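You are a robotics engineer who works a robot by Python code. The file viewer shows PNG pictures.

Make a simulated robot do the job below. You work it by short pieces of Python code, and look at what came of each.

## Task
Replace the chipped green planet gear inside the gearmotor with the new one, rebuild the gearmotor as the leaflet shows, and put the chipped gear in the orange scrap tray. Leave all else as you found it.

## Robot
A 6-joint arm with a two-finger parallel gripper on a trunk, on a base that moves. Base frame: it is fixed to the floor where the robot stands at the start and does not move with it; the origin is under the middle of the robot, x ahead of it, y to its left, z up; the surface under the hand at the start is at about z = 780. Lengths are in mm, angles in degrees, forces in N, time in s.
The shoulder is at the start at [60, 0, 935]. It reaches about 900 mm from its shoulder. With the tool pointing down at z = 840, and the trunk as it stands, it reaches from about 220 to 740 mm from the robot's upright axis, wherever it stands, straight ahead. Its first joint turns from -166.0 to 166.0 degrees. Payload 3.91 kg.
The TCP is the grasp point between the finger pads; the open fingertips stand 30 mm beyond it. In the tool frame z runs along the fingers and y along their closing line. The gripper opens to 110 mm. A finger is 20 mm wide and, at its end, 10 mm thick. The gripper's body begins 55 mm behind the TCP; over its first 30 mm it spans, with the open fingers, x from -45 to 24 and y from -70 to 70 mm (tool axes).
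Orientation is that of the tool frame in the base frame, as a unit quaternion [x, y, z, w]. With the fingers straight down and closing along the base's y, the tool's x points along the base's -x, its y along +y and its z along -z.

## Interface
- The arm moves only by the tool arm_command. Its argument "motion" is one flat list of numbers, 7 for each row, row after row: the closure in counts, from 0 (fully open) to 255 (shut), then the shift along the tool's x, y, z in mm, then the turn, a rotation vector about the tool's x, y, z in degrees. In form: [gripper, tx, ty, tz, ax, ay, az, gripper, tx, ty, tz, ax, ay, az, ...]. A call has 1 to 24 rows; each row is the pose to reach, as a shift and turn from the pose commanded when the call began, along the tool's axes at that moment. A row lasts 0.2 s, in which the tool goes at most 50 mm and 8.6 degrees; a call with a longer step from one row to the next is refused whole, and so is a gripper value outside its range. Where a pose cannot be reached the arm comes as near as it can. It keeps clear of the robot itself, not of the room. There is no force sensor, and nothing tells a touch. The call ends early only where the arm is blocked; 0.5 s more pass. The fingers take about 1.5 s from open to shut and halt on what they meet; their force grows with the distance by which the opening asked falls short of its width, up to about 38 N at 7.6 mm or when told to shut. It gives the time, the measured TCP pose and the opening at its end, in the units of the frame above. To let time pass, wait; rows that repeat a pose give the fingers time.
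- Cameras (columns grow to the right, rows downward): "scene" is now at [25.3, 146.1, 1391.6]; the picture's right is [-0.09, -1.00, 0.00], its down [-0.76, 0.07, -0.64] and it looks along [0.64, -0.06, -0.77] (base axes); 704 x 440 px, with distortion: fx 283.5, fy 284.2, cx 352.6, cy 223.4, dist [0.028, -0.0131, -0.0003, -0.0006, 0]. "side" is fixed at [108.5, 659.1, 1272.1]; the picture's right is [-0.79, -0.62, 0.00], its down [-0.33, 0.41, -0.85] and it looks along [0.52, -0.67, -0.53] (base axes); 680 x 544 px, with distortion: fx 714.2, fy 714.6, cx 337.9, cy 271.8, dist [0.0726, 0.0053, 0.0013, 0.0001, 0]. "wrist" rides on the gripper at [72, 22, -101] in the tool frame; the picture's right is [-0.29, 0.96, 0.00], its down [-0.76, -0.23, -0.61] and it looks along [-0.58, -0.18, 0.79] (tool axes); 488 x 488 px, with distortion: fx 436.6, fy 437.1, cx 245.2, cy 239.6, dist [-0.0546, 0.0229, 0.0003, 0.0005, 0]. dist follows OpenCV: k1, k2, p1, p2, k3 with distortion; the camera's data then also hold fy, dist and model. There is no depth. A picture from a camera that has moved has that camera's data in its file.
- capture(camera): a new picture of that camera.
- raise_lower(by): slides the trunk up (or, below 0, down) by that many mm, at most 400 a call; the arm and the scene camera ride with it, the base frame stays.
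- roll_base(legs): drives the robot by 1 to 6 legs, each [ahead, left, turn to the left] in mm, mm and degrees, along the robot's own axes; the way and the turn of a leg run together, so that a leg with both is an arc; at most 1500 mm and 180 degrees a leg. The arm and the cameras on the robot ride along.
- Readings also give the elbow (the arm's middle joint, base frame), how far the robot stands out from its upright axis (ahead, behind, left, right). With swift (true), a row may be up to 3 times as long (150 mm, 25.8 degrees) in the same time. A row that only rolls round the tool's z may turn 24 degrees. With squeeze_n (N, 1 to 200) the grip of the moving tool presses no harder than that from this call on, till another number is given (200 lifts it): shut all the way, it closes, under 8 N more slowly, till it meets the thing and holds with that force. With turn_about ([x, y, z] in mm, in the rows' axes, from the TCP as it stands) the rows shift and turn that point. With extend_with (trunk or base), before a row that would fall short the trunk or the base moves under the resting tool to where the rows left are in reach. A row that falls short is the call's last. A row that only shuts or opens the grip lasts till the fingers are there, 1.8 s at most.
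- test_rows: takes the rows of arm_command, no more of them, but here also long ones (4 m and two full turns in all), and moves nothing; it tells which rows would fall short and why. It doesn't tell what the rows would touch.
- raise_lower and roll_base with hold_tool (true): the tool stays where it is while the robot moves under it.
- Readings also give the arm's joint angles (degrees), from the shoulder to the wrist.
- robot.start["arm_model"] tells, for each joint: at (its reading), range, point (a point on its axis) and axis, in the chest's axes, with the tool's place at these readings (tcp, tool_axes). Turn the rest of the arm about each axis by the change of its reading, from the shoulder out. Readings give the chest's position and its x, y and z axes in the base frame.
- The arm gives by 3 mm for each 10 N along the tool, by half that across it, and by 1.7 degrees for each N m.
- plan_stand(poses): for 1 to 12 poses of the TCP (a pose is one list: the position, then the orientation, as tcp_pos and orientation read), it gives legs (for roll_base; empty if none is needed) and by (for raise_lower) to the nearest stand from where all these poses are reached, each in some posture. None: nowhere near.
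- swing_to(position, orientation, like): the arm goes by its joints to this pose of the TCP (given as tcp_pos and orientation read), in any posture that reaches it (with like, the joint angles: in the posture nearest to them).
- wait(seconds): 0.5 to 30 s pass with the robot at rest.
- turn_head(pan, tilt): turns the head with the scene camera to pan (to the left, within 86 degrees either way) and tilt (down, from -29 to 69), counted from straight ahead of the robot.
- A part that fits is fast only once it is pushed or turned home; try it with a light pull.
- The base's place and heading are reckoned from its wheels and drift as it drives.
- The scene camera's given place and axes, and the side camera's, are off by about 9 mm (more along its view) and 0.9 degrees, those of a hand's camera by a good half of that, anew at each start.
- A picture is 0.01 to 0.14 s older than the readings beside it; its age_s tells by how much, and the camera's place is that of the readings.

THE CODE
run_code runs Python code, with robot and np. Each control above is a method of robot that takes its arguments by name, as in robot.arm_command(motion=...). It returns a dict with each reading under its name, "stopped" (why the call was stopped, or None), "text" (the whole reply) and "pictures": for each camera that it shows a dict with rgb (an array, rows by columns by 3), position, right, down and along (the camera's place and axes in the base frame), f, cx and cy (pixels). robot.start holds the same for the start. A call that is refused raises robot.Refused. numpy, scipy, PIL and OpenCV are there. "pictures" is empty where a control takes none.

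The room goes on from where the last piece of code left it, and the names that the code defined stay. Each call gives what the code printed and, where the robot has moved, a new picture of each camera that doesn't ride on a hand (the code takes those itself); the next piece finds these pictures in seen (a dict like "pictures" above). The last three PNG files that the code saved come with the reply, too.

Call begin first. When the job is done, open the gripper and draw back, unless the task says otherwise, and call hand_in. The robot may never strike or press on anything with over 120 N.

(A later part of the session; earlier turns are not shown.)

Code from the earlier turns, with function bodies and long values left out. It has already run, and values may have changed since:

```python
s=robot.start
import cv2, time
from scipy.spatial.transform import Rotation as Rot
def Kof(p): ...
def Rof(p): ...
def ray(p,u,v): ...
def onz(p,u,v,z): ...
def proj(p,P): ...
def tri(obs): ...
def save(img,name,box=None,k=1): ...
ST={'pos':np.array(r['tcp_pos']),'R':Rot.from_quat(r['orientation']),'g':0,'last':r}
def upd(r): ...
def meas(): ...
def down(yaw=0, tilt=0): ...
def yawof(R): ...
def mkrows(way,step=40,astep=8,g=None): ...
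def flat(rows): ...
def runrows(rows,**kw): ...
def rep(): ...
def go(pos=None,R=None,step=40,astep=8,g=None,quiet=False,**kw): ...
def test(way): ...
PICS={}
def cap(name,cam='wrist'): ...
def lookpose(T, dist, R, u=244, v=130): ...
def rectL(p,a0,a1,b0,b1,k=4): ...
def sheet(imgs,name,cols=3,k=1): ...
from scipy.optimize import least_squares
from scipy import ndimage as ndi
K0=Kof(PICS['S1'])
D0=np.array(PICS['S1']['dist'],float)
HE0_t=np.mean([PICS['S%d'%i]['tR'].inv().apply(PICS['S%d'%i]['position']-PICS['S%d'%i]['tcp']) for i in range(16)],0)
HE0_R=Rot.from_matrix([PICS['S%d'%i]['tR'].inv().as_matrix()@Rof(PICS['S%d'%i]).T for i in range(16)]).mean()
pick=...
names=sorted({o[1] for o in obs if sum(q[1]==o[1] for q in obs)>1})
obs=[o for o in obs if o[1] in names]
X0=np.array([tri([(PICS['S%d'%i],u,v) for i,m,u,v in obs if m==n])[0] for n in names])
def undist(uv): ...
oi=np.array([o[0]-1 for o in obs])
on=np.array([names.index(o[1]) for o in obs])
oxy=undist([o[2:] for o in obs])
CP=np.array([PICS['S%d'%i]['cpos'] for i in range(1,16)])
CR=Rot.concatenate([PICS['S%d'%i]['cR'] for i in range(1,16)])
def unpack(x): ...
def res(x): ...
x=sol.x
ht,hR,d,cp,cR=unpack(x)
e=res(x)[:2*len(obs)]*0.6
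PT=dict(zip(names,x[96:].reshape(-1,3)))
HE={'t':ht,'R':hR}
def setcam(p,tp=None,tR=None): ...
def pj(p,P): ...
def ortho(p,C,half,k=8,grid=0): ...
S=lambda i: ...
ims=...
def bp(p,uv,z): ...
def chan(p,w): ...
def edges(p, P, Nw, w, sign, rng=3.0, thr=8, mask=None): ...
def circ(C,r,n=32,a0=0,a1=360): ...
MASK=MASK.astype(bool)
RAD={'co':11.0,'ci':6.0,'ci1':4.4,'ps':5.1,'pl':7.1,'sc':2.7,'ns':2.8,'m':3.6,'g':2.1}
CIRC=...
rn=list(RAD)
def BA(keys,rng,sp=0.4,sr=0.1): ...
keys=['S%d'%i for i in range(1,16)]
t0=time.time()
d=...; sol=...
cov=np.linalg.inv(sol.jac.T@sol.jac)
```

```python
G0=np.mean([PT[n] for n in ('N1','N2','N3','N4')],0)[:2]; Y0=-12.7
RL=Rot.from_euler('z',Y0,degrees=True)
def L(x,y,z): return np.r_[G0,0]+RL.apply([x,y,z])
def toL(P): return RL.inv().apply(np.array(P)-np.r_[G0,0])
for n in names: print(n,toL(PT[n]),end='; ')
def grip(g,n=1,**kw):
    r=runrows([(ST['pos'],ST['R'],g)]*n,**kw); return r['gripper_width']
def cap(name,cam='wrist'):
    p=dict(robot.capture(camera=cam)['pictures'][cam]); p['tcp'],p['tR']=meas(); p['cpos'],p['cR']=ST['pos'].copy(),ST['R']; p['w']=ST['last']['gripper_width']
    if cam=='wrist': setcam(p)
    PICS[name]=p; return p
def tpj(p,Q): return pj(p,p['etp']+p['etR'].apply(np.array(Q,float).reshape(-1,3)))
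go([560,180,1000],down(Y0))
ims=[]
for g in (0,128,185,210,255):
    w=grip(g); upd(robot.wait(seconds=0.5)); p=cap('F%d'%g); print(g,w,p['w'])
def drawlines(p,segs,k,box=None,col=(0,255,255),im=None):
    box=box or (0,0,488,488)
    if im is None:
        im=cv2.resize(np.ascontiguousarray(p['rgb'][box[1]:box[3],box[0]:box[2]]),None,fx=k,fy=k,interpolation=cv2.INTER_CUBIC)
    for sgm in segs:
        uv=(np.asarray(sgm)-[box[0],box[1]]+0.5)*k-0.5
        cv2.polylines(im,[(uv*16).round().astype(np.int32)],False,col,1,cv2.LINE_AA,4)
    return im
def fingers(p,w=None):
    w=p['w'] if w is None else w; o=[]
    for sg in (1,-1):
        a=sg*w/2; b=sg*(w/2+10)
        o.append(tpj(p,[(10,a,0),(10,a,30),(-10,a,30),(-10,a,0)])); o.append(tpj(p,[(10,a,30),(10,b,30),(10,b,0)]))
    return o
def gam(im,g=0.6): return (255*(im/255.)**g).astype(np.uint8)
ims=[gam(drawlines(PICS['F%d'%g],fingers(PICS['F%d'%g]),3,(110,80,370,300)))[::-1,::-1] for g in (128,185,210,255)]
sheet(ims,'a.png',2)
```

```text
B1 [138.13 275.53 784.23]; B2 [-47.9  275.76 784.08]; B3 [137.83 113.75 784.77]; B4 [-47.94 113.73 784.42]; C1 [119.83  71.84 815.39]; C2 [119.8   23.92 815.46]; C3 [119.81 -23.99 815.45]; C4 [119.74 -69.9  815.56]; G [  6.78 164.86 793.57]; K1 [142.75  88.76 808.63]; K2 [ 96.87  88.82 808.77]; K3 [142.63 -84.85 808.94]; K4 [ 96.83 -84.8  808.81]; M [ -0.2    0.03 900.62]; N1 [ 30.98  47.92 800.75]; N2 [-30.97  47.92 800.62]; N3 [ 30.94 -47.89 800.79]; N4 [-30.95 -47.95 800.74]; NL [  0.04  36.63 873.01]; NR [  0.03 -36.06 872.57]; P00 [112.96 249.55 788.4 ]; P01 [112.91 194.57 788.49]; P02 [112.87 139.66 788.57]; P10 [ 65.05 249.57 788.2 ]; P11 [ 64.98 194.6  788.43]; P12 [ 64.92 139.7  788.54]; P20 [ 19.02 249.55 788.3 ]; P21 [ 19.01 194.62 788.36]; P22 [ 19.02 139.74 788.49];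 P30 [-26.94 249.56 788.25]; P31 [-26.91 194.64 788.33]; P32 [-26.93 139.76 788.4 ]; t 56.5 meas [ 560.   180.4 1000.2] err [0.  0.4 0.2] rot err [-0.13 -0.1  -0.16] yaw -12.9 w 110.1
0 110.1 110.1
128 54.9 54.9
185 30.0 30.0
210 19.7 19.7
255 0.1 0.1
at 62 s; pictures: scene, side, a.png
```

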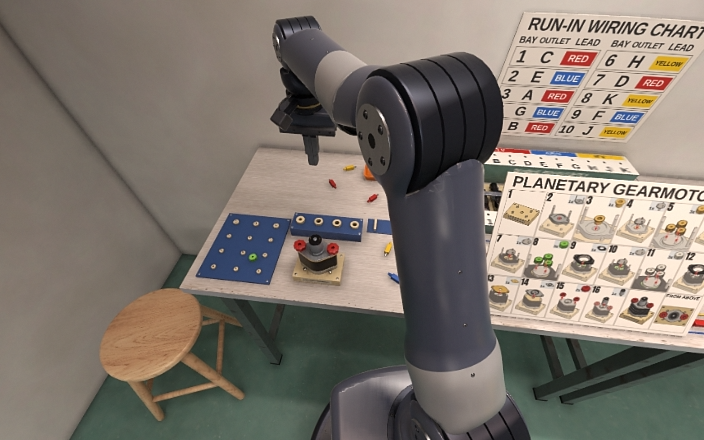

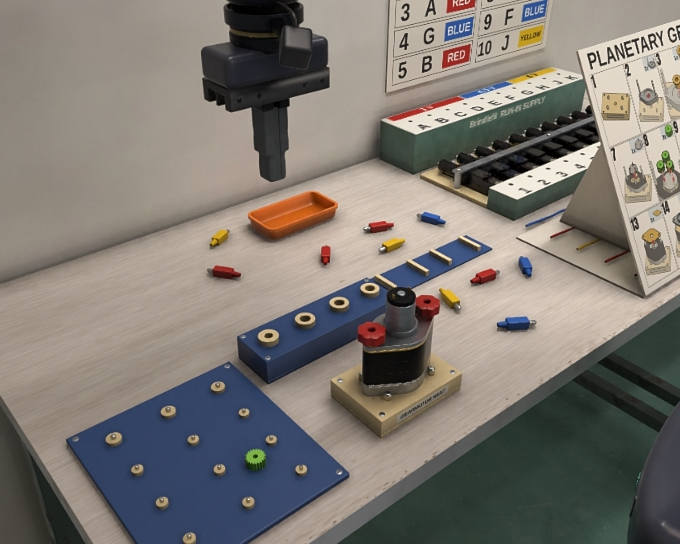

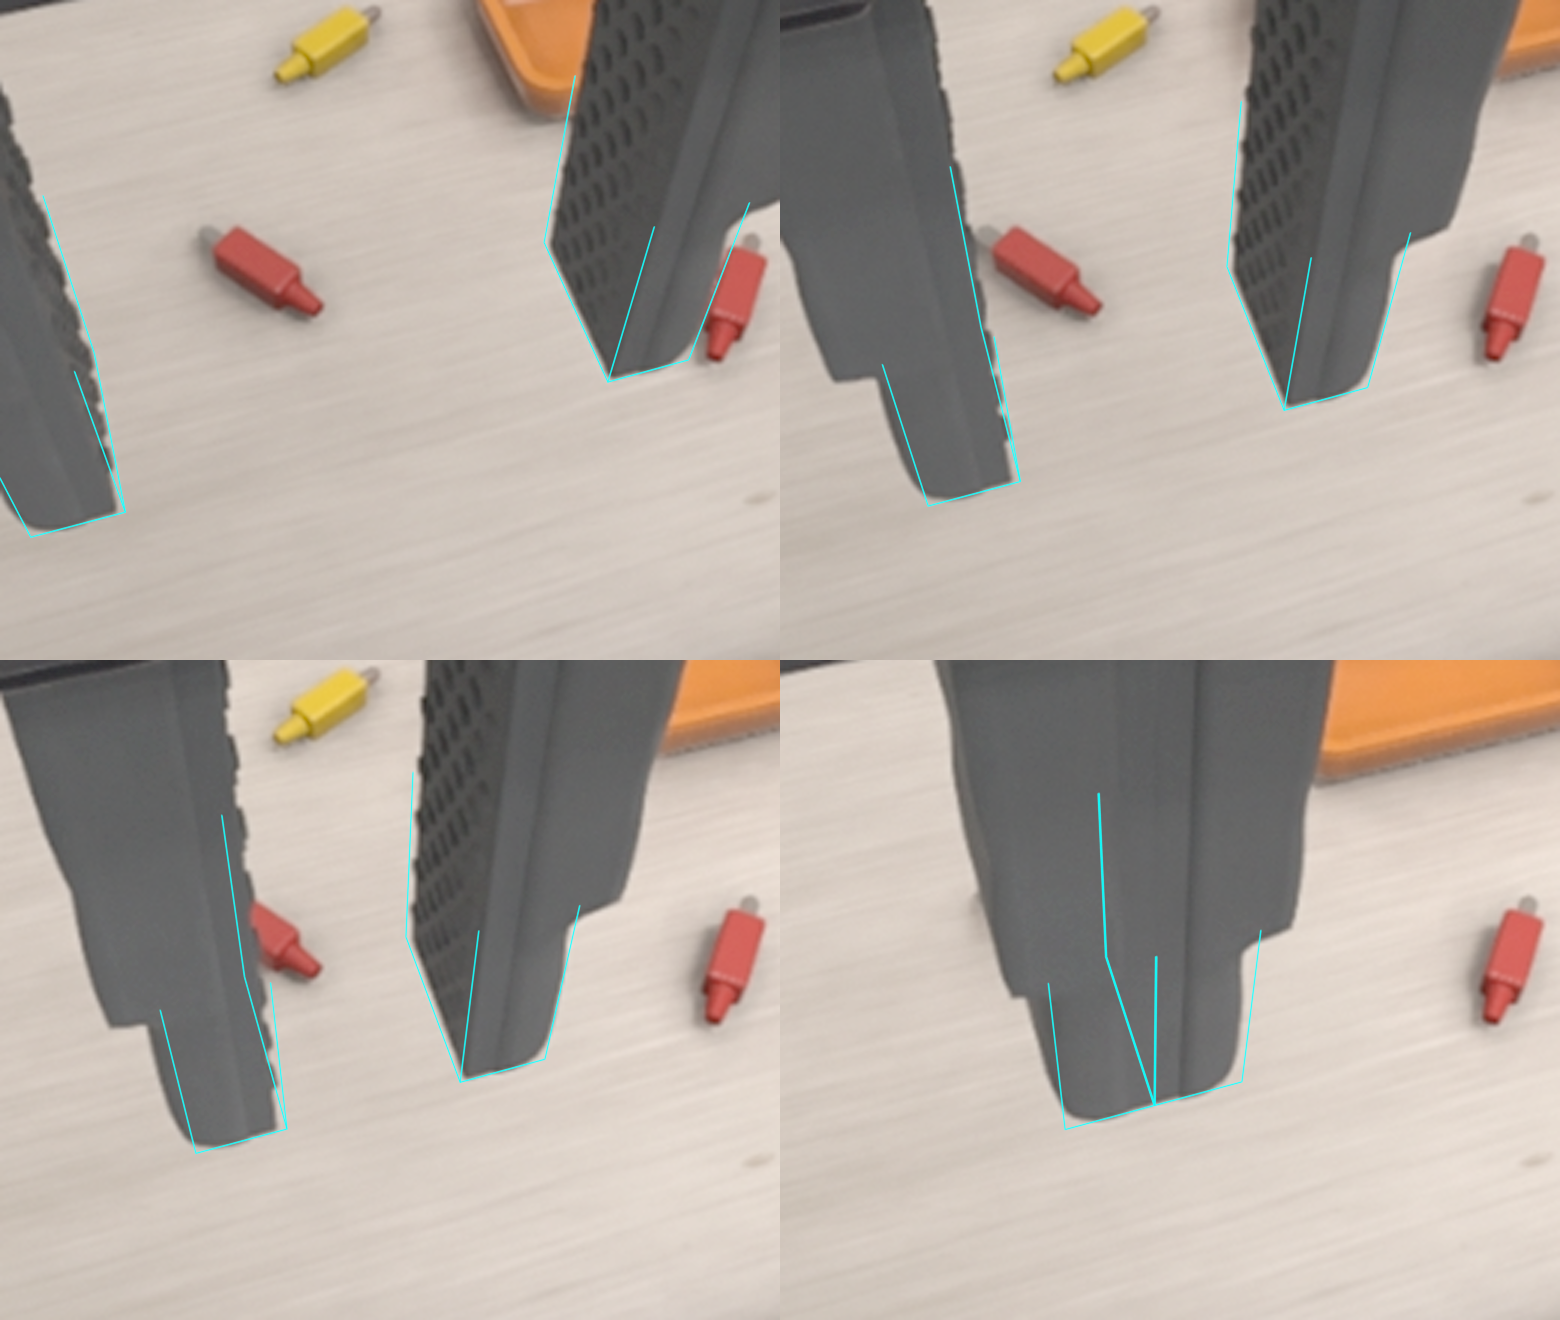

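```python
def g_of(w): return int(round(np.clip(255*(1-w/110.1),0,255)))
grip(0)
LINES=[]  # (P0,P1,normal,w,sign)
def localize(p,extra=[],rngs=(3,1.5),sp=0.45,sr=0.1,mask=None,quiet=False,skip=()):
    if mask is None: mask=fmask(p)
    x=np.r_[p['etp']-p['cpos'],(p['etR']*p['cR'].inv()).as_rotvec(degrees=True)]
    for rng in rngs:
        E=[];used=[]
        for n,C,r_,w,sg,sig in [(n,PT[n],RAD[ri],w,sg,0.3 if n[0] in 'CPMG' else 0.5) for n,ri,w,sg in CIRC if n not in skip and n not in GONE]+list(extra):
            u=pj(p,C)
            if (C-p['position'])@p['along']<50 or not(0<u[0]<488 and 0<u[1]<360) or occl(p,C): continue
            m=24 if r_>4 else 12
            P,N=circ(C,r_,m); e,sc,ok=edges(p,P,N,w,sg,rng,8,mask)
            if ok.sum()<0.7*m: continue
            used.append(n)
            for a,b,P_,N_ in zip(undist(e),sc,P[ok],N[ok]): E.append(np.r_[a,b/sig,P_,N_])
        for n,A,B,N_,w,sg in LINES:
            if n in skip: continue
            m=max(3,int(np.linalg.norm(B-A)/5)); P=A+(B-A)*np.linspace(0.08,0.92,m)[:,None]
            vis=np.array([(q-p['position'])@p['along']>50 and not occl(p,q) for q in P]); P=P[vis]
            if len(P)<2: continue
            u=pj(p,P); P=P[(u[:,0]>0)&(u[:,0]<488)&(u[:,1]>0)&(u[:,1]<360)]
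            if len(P)<2: continue
            N=np.tile(N_,(len(P),1)); e,sc,ok=edges(p,P,N,w,sg,rng,8,mask)
            if ok.sum()<2: continue
            used.append(n)
            for a,b,P_ in zip(undist(e),sc,P[ok]): E.append(np.r_[a,b/0.6,P_,N_])
        if len(E)<5: print('localize: no features'); return p
        E=np.array(E); dv=np.c_[E[:,:2],np.ones(len(E))]
        def res(x):
            tR=Rot.from_rotvec(x[3:],degrees=True)*p['cR']; o=p['cpos']+x[:3]+tR.apply(HE['t'])
            dd=(tR*HE['R']).apply(dv); Q=o+dd*((E[:,5]-o[2])/dd[:,2])[:,None]
            e=((Q-E[:,3:6])*E[:,6:9]).sum(1)*E[:,2]
            return np.r_[np.sign(e)*np.sqrt(np.log1p(e*e)),x[:3]/sp,x[3:]/sr]
        sol=least_squares(res,x); x=sol.x
        setcam(p,p['cpos']+x[:3],Rot.from_rotvec(x[3:],degrees=True)*p['cR'])
    p['dx']=x; sdv=np.sqrt(np.diag(np.linalg.inv(sol.jac.T@sol.jac)))
    if not quiet: print('loc: tcpL',toL(p['etp']),'dL',RL.inv().apply(x[:3]),'drot',x[3:],'sd',sdv[:3],'rms %.2f'%res(x)[:-6].std(),len(E),''.join(u+' ' for u in dict.fromkeys(used)))
    return p
GONE=set(); GMTOP=[901.]
def occl(p,C):
    # is the point hidden by the gearmotor stack?
    o=toL(p['position']); c=toL(C)
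    if c[2]>=GMTOP[0]-1: return False
    t=np.linspace(0.004,0.6,150)[:,None]; q=c+(o-c)*t
    q=q[(q[:,2]<GMTOP[0]+1)&(q[:,2]>800)]
    if len(q)==0: return False
    rr=np.hypot(q[:,0],q[:,1]); body=(rr<31)|((abs(q[:,0])*0.83+abs(q[:,1])*0.556<31)&(abs(q[:,1])<47)&(abs(q[:,1])>15))|((np.hypot(q[:,0],abs(q[:,1])-36)<16)&(q[:,2]>860))
    return bool((body&((q[:,2]<876)|(rr<16))).any())
def fmask(p):
    m=np.ones((488,488),np.uint8)
    cv2.fillPoly(m,[np.array([(0,350),(487,265),(487,487),(0,487)],np.int32)],0)
    w=p.get('w',110.1)
    for sg in (1,-1):
        for (b,z0,z1) in ((11.5,-5,31),(18,-45,3)):
            Q=[(x,sg*(w/2+y),z) for x in (-11,11) for y in (-1,b) for z in (z0,z1)]
            cv2.fillConvexPoly(m,cv2.convexHull(tpj(p,Q).round().astype(np.int32)),0)
    return m.astype(bool)
R=down(Y0+20,35); P=lookpose(L(0,0,850),250,R,v=130); print(P); test([(P,R)])
R2=down(Y0-50,35); P2=lookpose(L(0,0,850),250,R2,v=130); print(P2); test([(P2,R2)])
```

```text
[305.03 182.54 942.4 ]
every row is in reach
[361.88 272.11 942.4 ]
every row is in reach
at 64 s; pictures: scene, side
```

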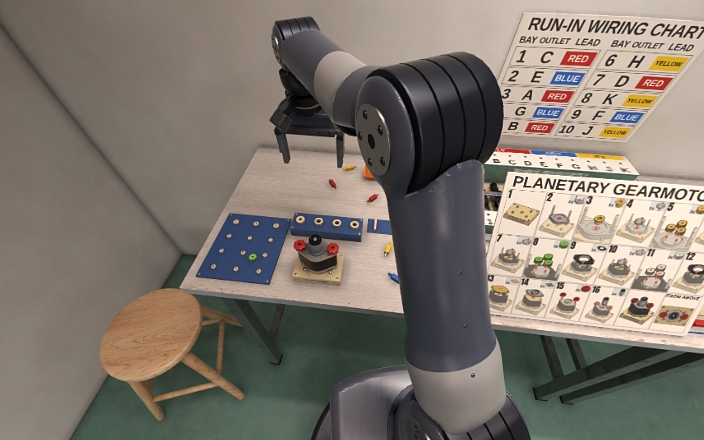

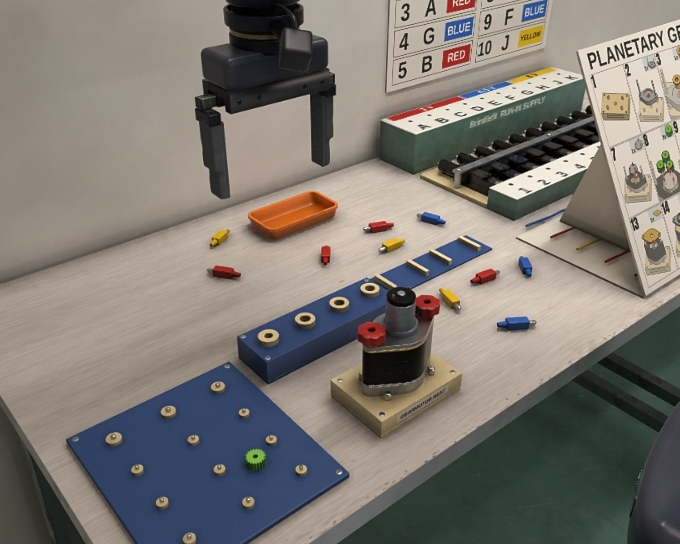

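```python
def snap(name,extra=[],**kw):
    upd(robot.wait(seconds=0.5)); p=cap(name); localize(p,extra,**kw); return p
go([400,200,1000],down(Y0+10,15),quiet=True); go(P,R); p=snap('A1')
go(P2+[0,0,20],R2,quiet=True); go(P2,R2); p=snap('A2')
save(PICS['A1']['rgb'][:290,100:400][::-1,::-1],'a.png',None,4);save(PICS['A2']['rgb'][:290,100:400][::-1,::-1],'b.png',None,4)
```

```text
t 67.3 meas [305.  182.8 941.7] err [-0.03  0.26 -0.7 ] rot err [ 0.23  0.03 -0.02] yaw 7.1 w 110.4
loc: tcpL [-89.21 -24.68 941.48] dL [-0.01 -0.28 -0.91] drot [0.09 0.01 0.09] sd [0.11 0.12 0.12] rms 0.56 191 C4 G K4 M N2 N3 N4 P02 P12 P22 
t 70.7 meas [362.3 273.6 943.3] err [0.42 1.49 0.9 ] rot err [-0.23 -0.03 -0.03] yaw -62.7 w 110.4
loc: tcpL [-53.68  75.87 942.91] dL [-0.25  0.4   0.51] drot [-0.07 -0.06  0.05] sd [0.15 0.17 0.15] rms 0.60 185 C1 C2 C3 C4 M N4
at 71 s; pictures: scene, side, a.png, b.png
```

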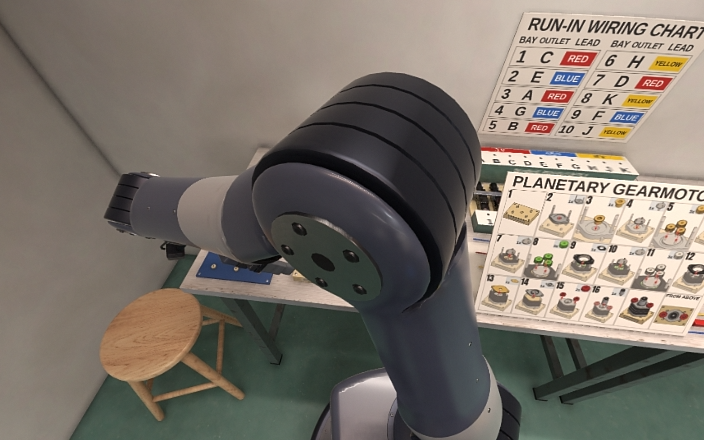

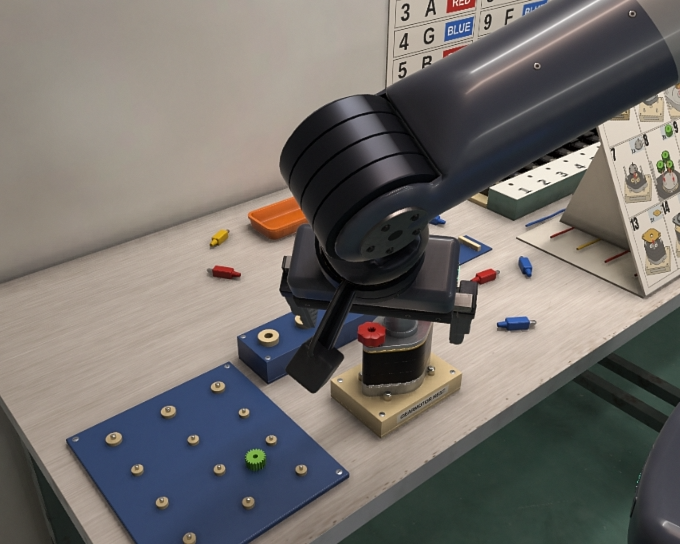

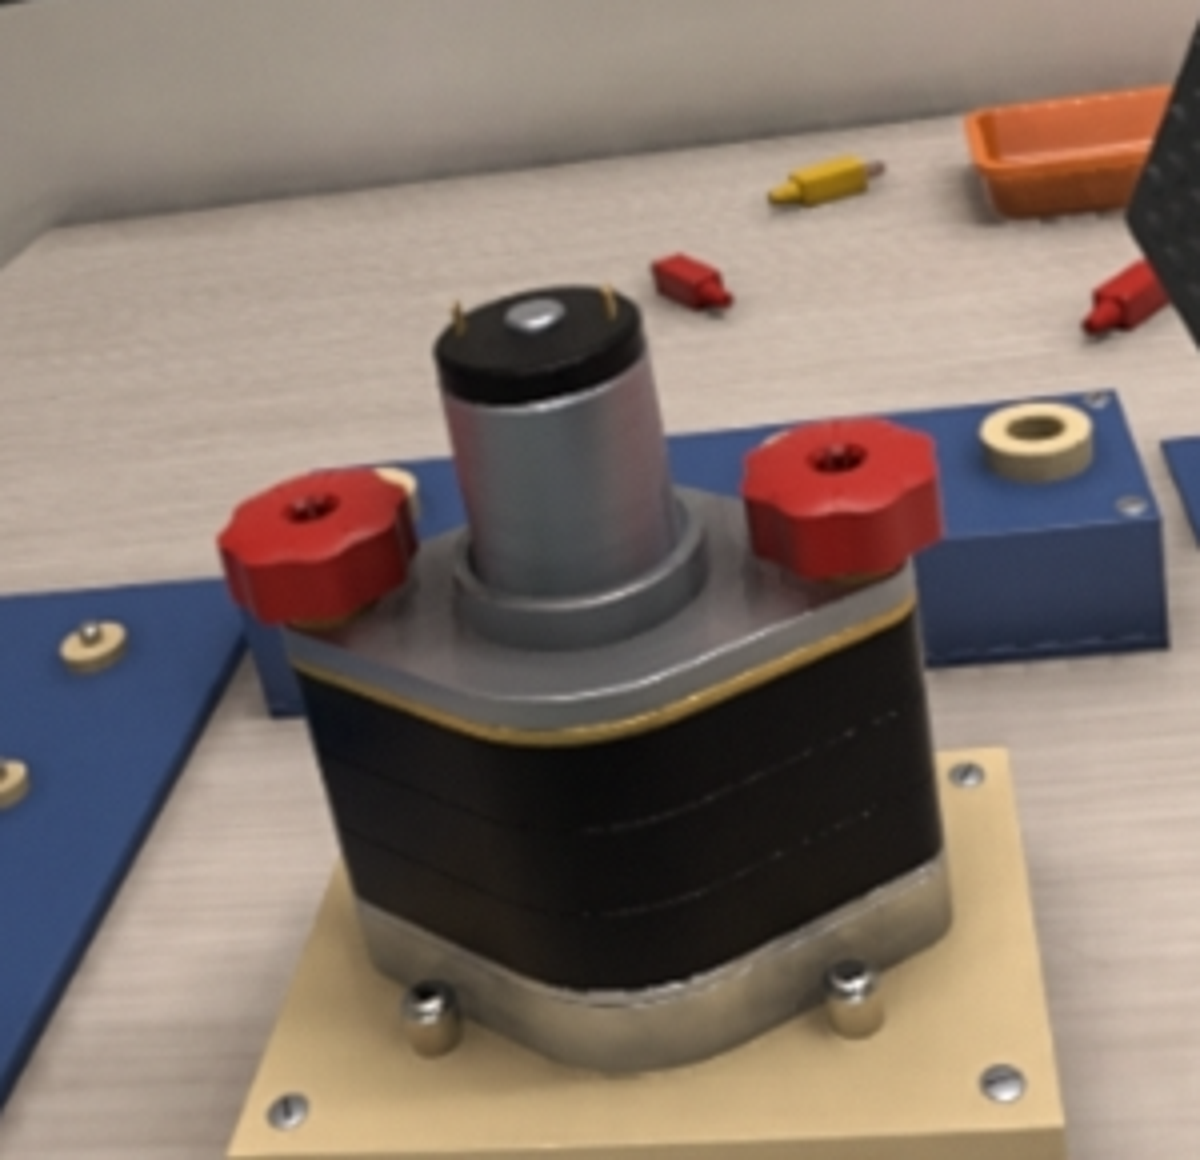

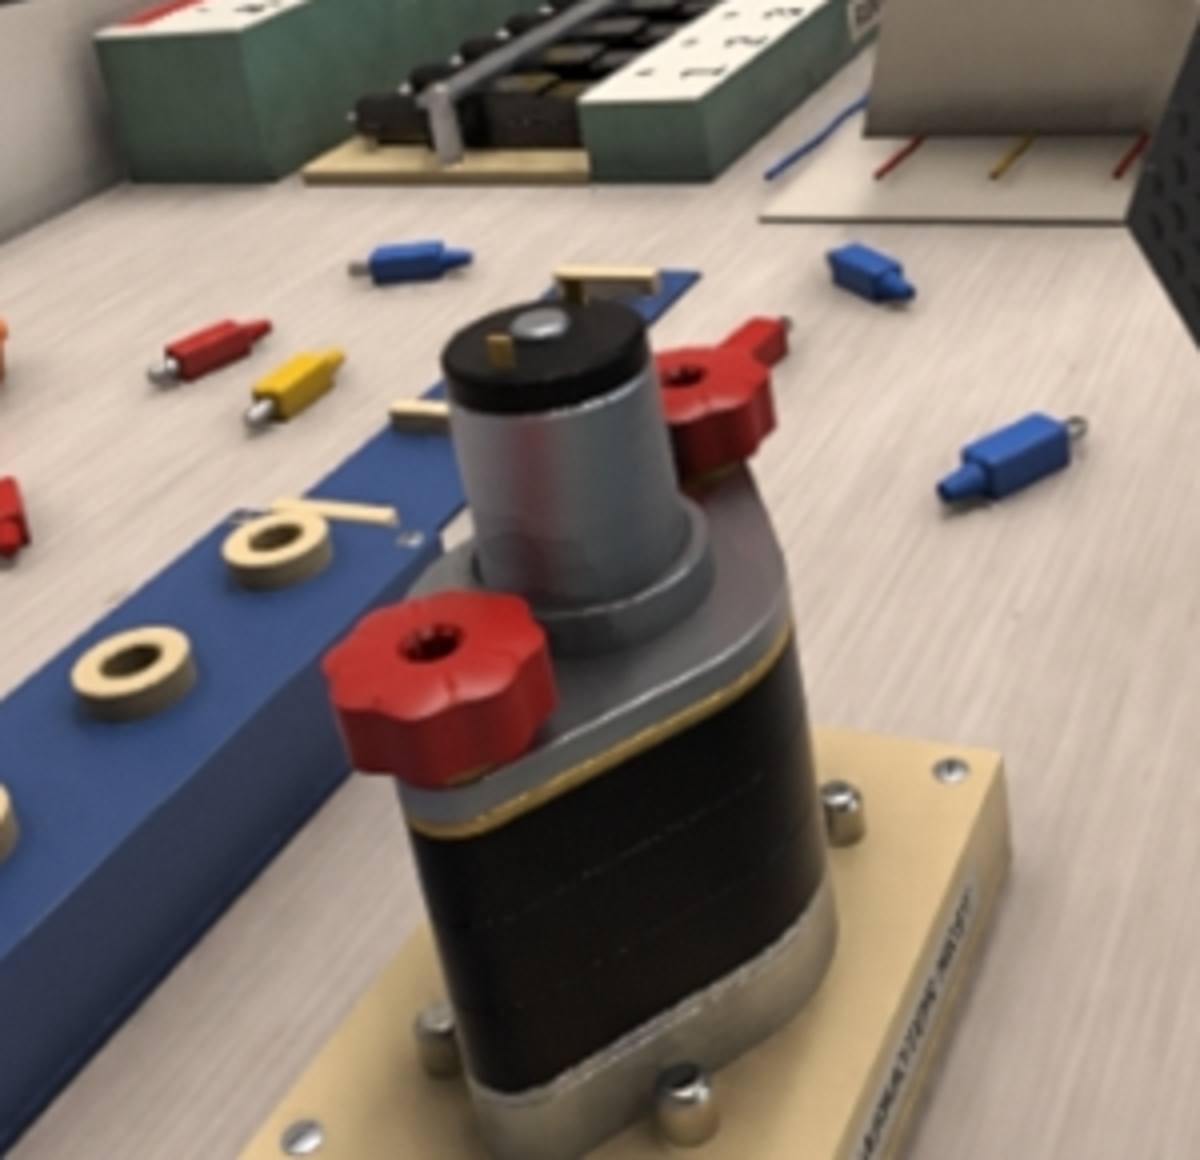

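```python
def uvA(X,Y,x1=400,y1=290,k=4): return (x1-1-((X+.5)/k-.5), y1-1-((Y+.5)/k-.5))
def oncyl(p,uv,r,c=(0,0)):
    o,d=ray(p,*uv); o=toL(o); d=RL.inv().apply(d); oo=o[:2]-c
    a=d[:2]@d[:2];b=2*oo@d[:2];cc=oo@oo-r*r; t=(-b-np.sqrt(b*b-4*a*cc))/(2*a); return o+t*d
p=PICS['A1']
q=toL(onz(p,*uvA(620,1072),800.2)); print(q,np.hypot(*q[:2]))
for R_ in (28,29):
    print([oncyl(p,uvA(*xy),R_)[2].round(1) for xy in [(620,1072),(612,995),(600,913),(590,832),(570,745),(568,733),(565,697)]])
print('collar',[oncyl(p,uvA(*xy),16.5)[2].round(1) for xy in [(590,647),(585,608)]])
print('motor',[oncyl(p,uvA(*xy),13)[2].round(1) for xy in [(550,398),(545,368)]])
print('nut',[oncyl(p,uvA(*xy),12.5,(0,-36))[2].round(1) for xy in [(845,577),(845,505)]])
def outline(z,R=28.5,r=9,yc=36,c=(0,0),yaw=0):
    a=np.radians(np.arange(0,360,3)); pts=np.r_[np.c_[R*np.cos(a),R*np.sin(a)],np.c_[r*np.cos(a),yc+r*np.sin(a)],np.c_[r*np.cos(a),-yc+r*np.sin(a)]]
    h=cv2.convexHull(pts.astype(np.float32))[:,0]; h=np.r_[h,h[:1]]
    h=Rot.from_euler('z',yaw,degrees=True).apply(np.c_[h,0*h[:,0]])[:,:2]+c
    return np.array([L(x,y,z) for x,y in h])
def ring(C,r): P=circ(C,r,48)[0]; return np.r_[P,P[:1]]
sheet([ortho(S(i),L(0,0,857),55,6,5) for i in (1,7,5,13)],'a.png',2)
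```

```text
[-25.82   2.54 800.2 ] 25.944469041940298
[np.float64(802.4), np.float64(815.5), np.float64(828.9), np.float64(841.6), np.float64(854.7), np.float64(856.5), np.float64(861.7)]
[np.float64(803.4), np.float64(816.5), np.float64(829.8), np.float64(842.4), np.float64(855.5), np.float64(857.2), np.float64(862.4)]
collar [np.float64(860.9), np.float64(866.6)]
motor [np.float64(894.3), np.float64(898.4)]
nut [np.float64(865.5), np.float64(875.7)]
at 71 s; pictures: a.png
```

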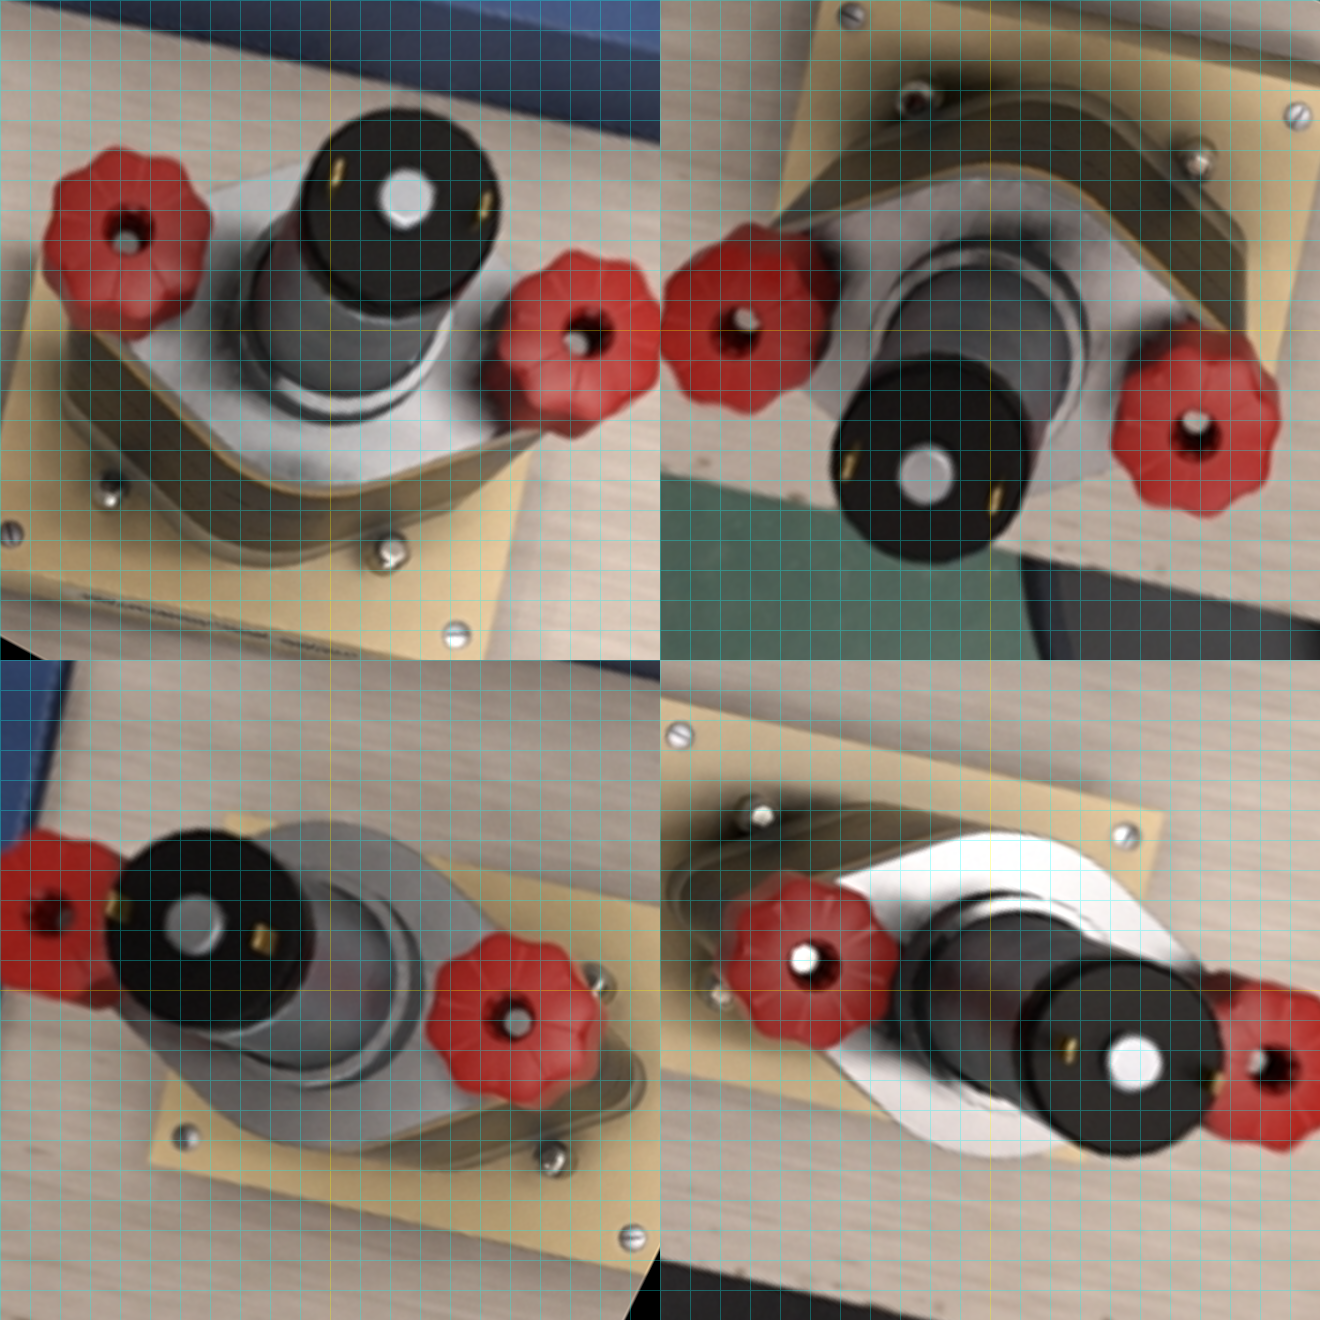

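```python
def ortho(p,CL,half,k=8,grid=0,hy=None):
    hy=hy or half
    a=(np.arange(int(2*half*k))+0.5)/k-half; b=(np.arange(int(2*hy*k))+0.5)/k-hy
    Y,X=np.meshgrid(-b,-a); P=np.stack([X+CL[0],Y+CL[1],0*X+CL[2]],-1)
    P=P@RL.as_matrix().T+np.r_[G0,0]
    uv=pj(p,P).astype(np.float32); im=cv2.remap(p['rgb'],uv[...,0],uv[...,1],cv2.INTER_CUBIC)
    if grid:
        ov=im.copy()
        for g in np.arange(-(half//grid)*grid,half,grid):
            q=int((g+half)*k); cv2.line(ov,(0,q),(im.shape[1],q),(255,255,0) if abs(g)<1e-6 else (0,255,255),1)
        for g in np.arange(-(hy//grid)*grid,hy,grid):
            q=int((g+hy)*k); cv2.line(ov,(q,0),(q,im.shape[0]),(255,255,0) if abs(g)<1e-6 else (0,255,255),1)
        im=cv2.addWeighted(im,0.7,ov,0.3,0)
    return im
def model(p):
    sg=[pj(p,outline(z,26.5,8)) for z in (800.3,814,827.3,840.3,853.4,860.4)]
    sg+=[pj(p,ring(L(0,0,z),r)) for z,r in ((866.4,16.3),(898.5,13))]
    sg+=[pj(p,ring(L(0,y,z),r)) for y in (-36,36) for z,r in ((875.5,13),(875.5,3.8))]
    sg+=[pj(p,np.array([L(x,y,800.3) for x,y in ((37,54),(-37,54),(-37,-54),(37,-54),(37,54))]))]
    return sg
sheet([drawlines(PICS[k],model(PICS[k]),3,(110,0,390,240))[::-1,::-1] for k in ('A1','A2','S1','S13')],'a.png',2)
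sheet([ortho(S(11),(120,-170,785),40,6,10,100),ortho(S(9),(120,-170,785),40,6,10,100)],'b.png',1)
sheet([ortho(S(10),(120,0,808.5),40,6,10,100),ortho(S(12),(120,0,808.5),40,6,10,100)],'c.png',1)
```

```text
at 71 s; pictures: a.png, b.png, c.png
```

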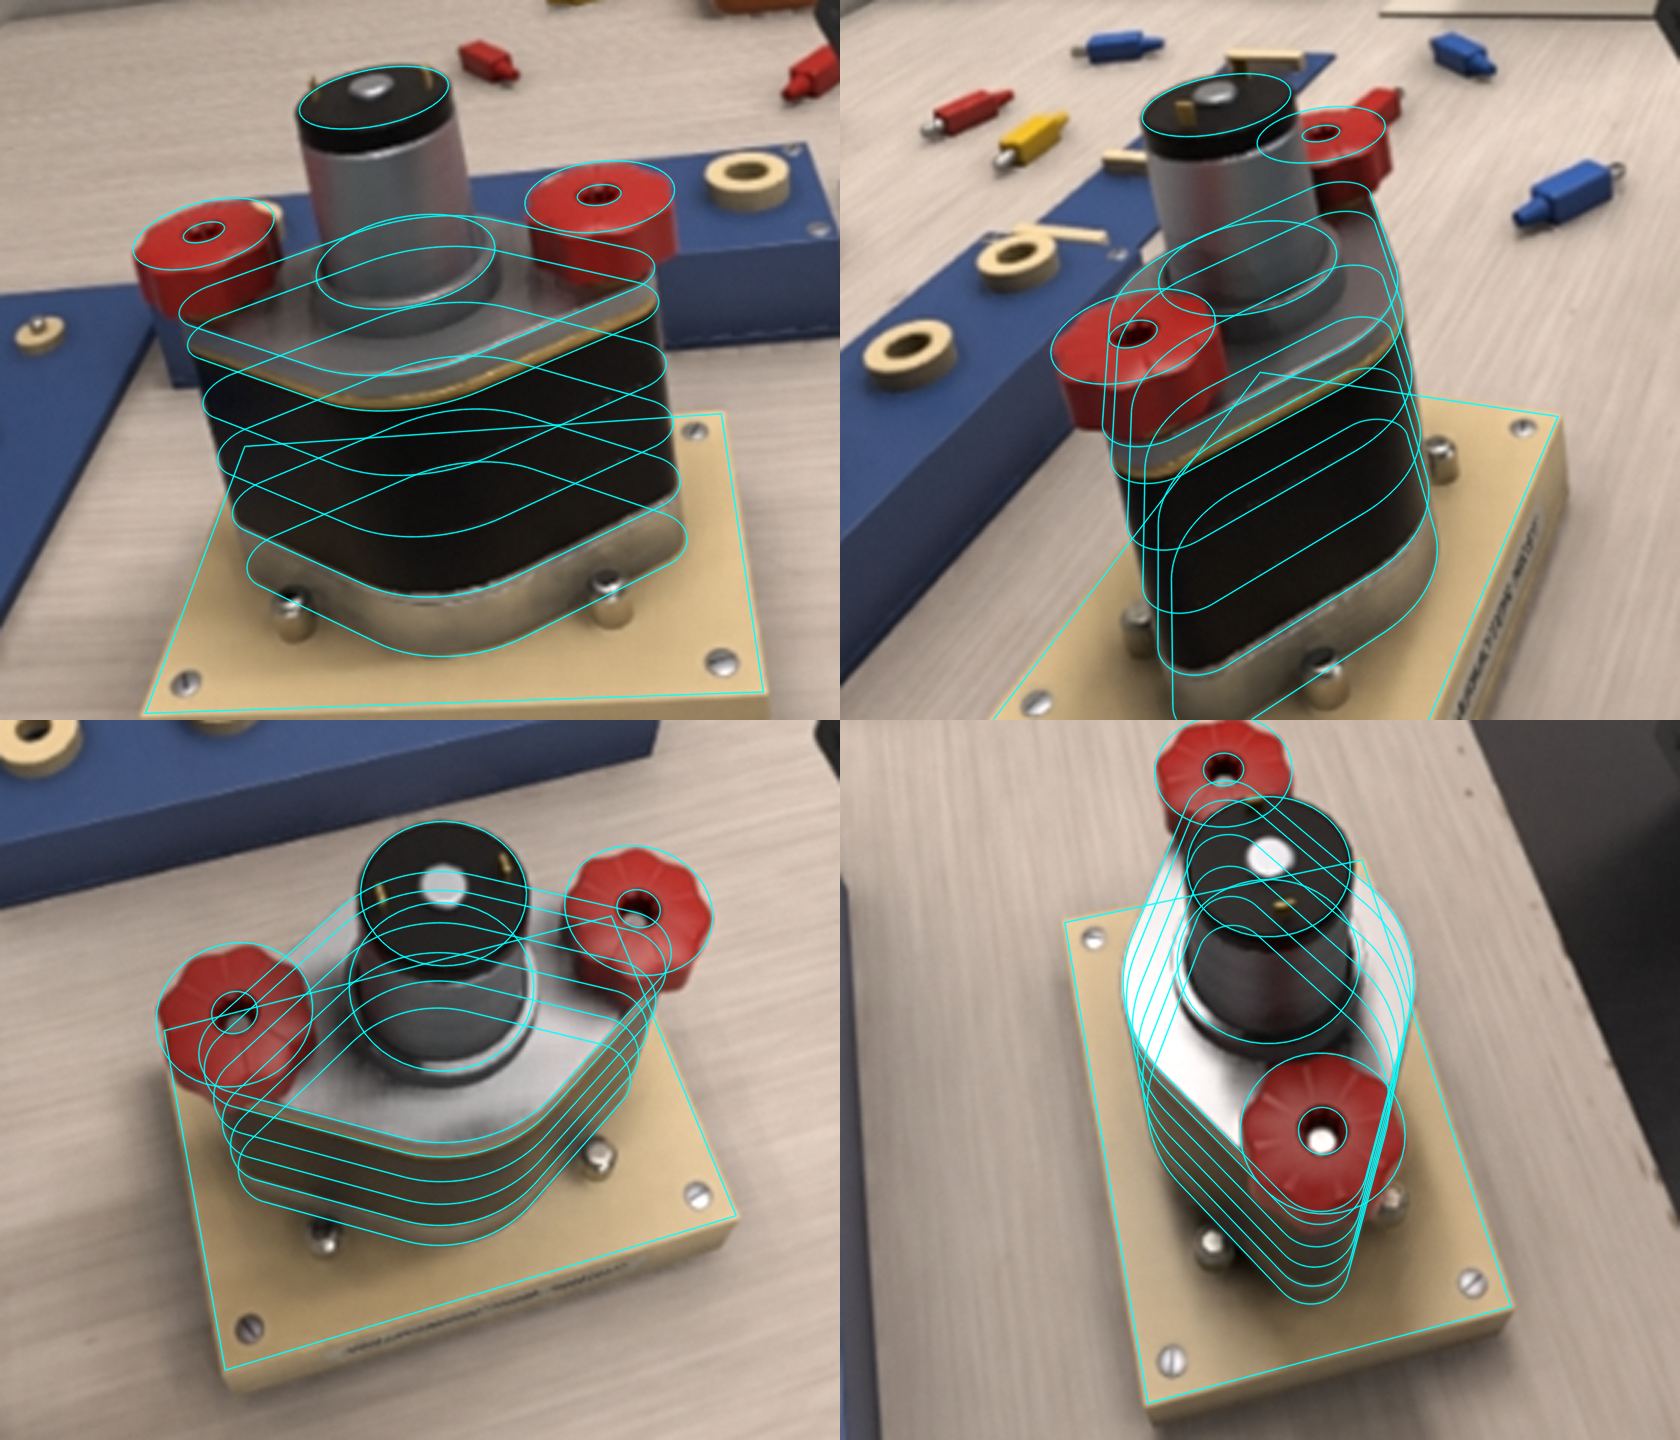

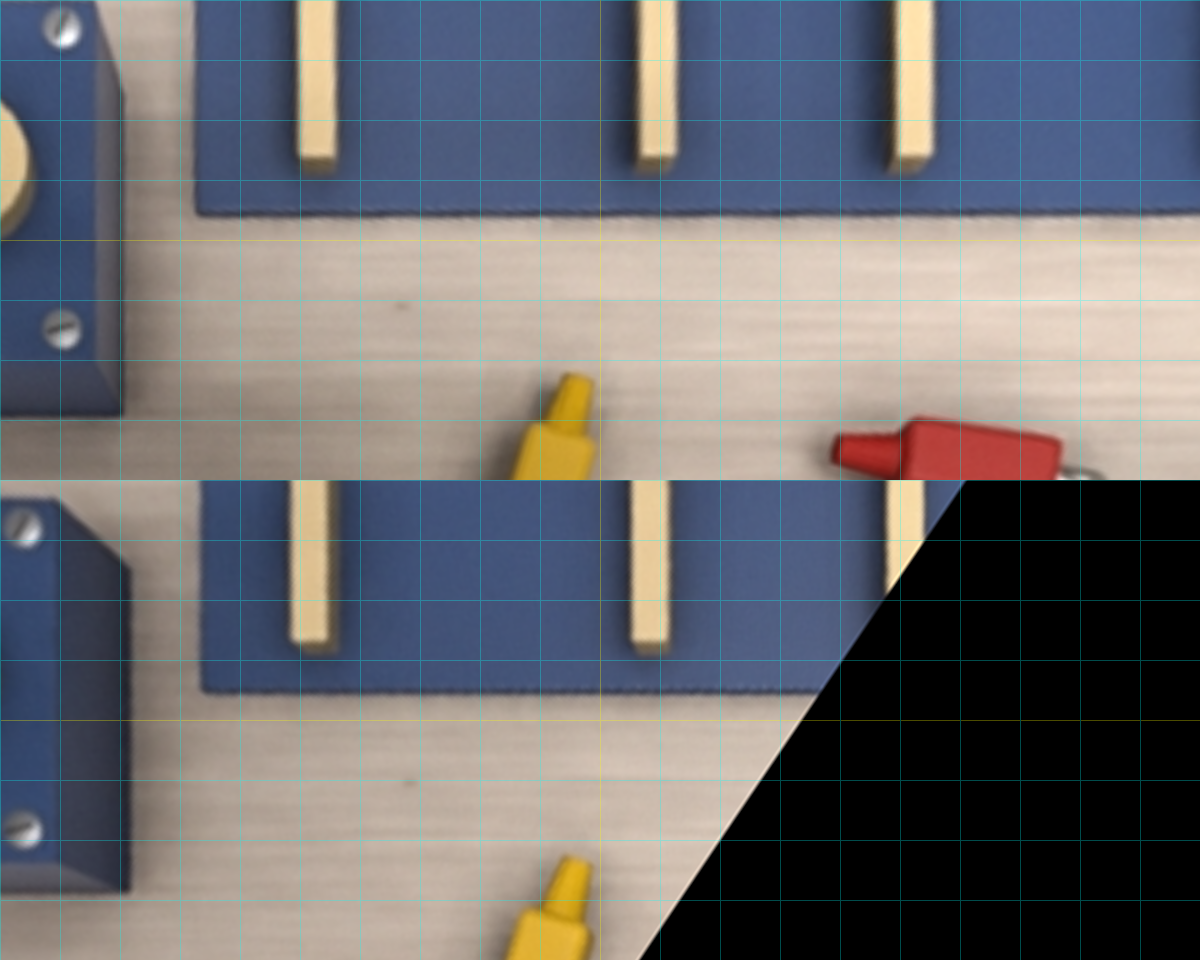

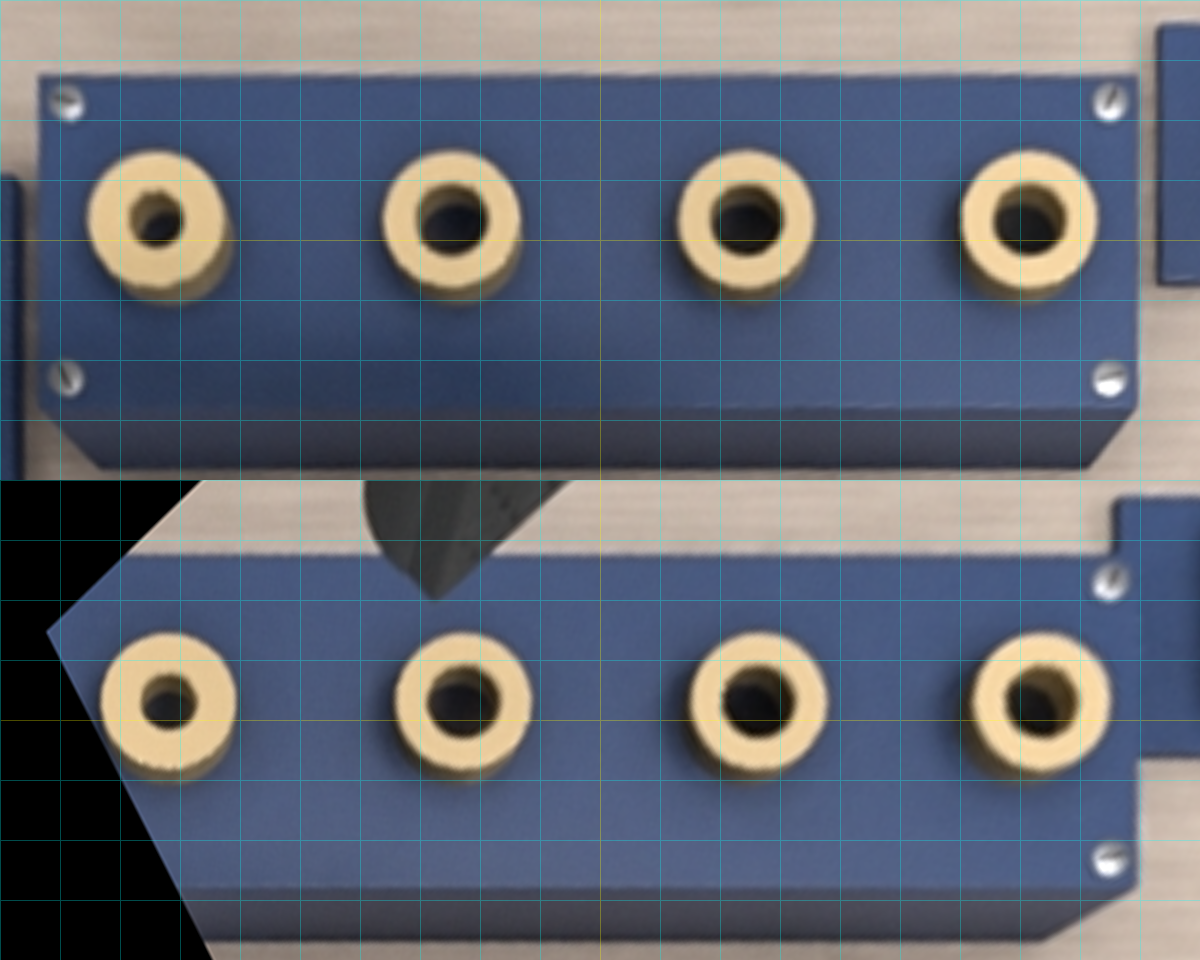

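```python
def fitline(A,B,N,w,sg,keys,fixz=False,rng=4):
    # straight horizontal edge in L coords; returns offset along N and dz
    A,B=L(*A),L(*B); N=RL.apply(N); off=np.zeros(2)
    for r_ in (rng,2):
        rows=[]
        for k in keys:
            p=PICS[k]; P=A+(B-A)*np.linspace(.1,.9,12)[:,None]+N*off[0]+[0,0,off[1]]
            P=P[[(q-p['position'])@p['along']>50 and not occl(p,q) for q in P]]
            if len(P)<2: continue
            u=pj(p,P); P=P[(u[:,0]>0)&(u[:,0]<488)&(u[:,1]>0)&(u[:,1]<360)]
            if len(P)<2: continue
            e,sc,ok=edges(p,P,np.tile(N,(len(P),1)),w,sg,r_,10,fmask(p))
            if ok.sum()<2: continue
            Q=bp(p,e,A[2]); dd=Q-p['position']
            rows+=list(np.c_[(Q-A)@N,(dd@N)/dd[:,2],sc])
        rows=np.array(rows)
        so=least_squares(lambda x:np.r_[(rows[:,0]+rows[:,1]*x[1]-x[0])*rows[:,2]/0.3,x[1]*(100 if fixz else 0.1)],off,loss='cauchy'); off=so.x
    return off,len(rows),np.std(so.fun[:-1])*0.3
allk=keys+['A1','A2']
for nm,A,B,N in [('nest-x',(-37,-54,800.3),(-37,54,800.3),(-1,0,0)),('nest+x',(37,-54,800.3),(37,54,800.3),(1,0,0)),('nest+y',(-37,54,800.3),(37,54,800.3),(0,1,0)),('nest-y',(-37,-54,800.3),(37,-54,800.3),(0,-1,0))]:
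    print(nm,fitline(A,B,N,(0,1,0),0,allk,rng=2), fitline(A,B,N,(1,0,-1),1,allk,rng=2))
for y in (-122,-178,-220,-276):
    print(y,[fitline((133,y+3*s_,787),(163,y+3*s_,787),(0,s_,0),(1,0,0),1,allk) for s_ in (1,-1)])
print(fitline((132,-176,787),(132,-180,787),(-1,0,0),(1,0,0),1,allk),fitline((166,-176,787),(166,-180,787),(1,0,0),(1,0,0),1,allk))
sheet([ortho(S(11),(150,-200,787),40,6,10,100),ortho(S(9),(150,-200,787),40,6,10,100)],'b.png',1)
save(ortho(seen['scene'] if False else s['pictures']['side'],(150,0,780),260,2,50,380),'a.png')
```

```text
nest-x (array([ 0.83, -0.07]), 56, np.float64(0.1976103502599653)) (array([ 1.23, -1.96]), 43, np.float64(0.33114409903028663))
nest+x (array([ 0.79, -0.27]), 92, np.float64(0.22871814651058753)) (array([ 1.05, -0.2 ]), 51, np.float64(0.11131757856656076))
nest+y (array([ 0.71, -0.01]), 70, np.float64(0.15423184840439294)) (array([0.84, 0.01]), 18, np.float64(0.13884582582867086))
nest-y (array([ 0.78, -0.01]), 56, np.float64(0.183361219298437)) (array([0.82, 0.17]), 34, np.float64(0.119038116803434))
-122 [(array([-0.93,  2.53]), 85, np.float64(0.11419551527730556)), (array([0.9 , 2.63]), 84, np.float64(0.1401965332091643))]
-178 [(array([-0.8 ,  2.54]), 73, np.float64(0.13227218086217252)), (array([0.84, 2.66]), 65, np.float64(0.11668877345920989))]
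-220 [(array([-0.52,  4.09]), 20, np.float64(0.04783518854980395)), (array([0.51, 3.98]), 16, np.float64(0.059850472856893606))]
-276 [(array([-2.39,  0.11]), 12, np.float64(0.051040142902783796)), (array([0.97, 2.99]), 24, np.float64(0.0244694555739702))]
(array([0.36, 2.62]), 60, np.float64(0.17791735029289296)) (array([1.21, 3.22]), 42, np.float64(0.1816474603781045))
at 71 s; pictures: b.png, a.png
```

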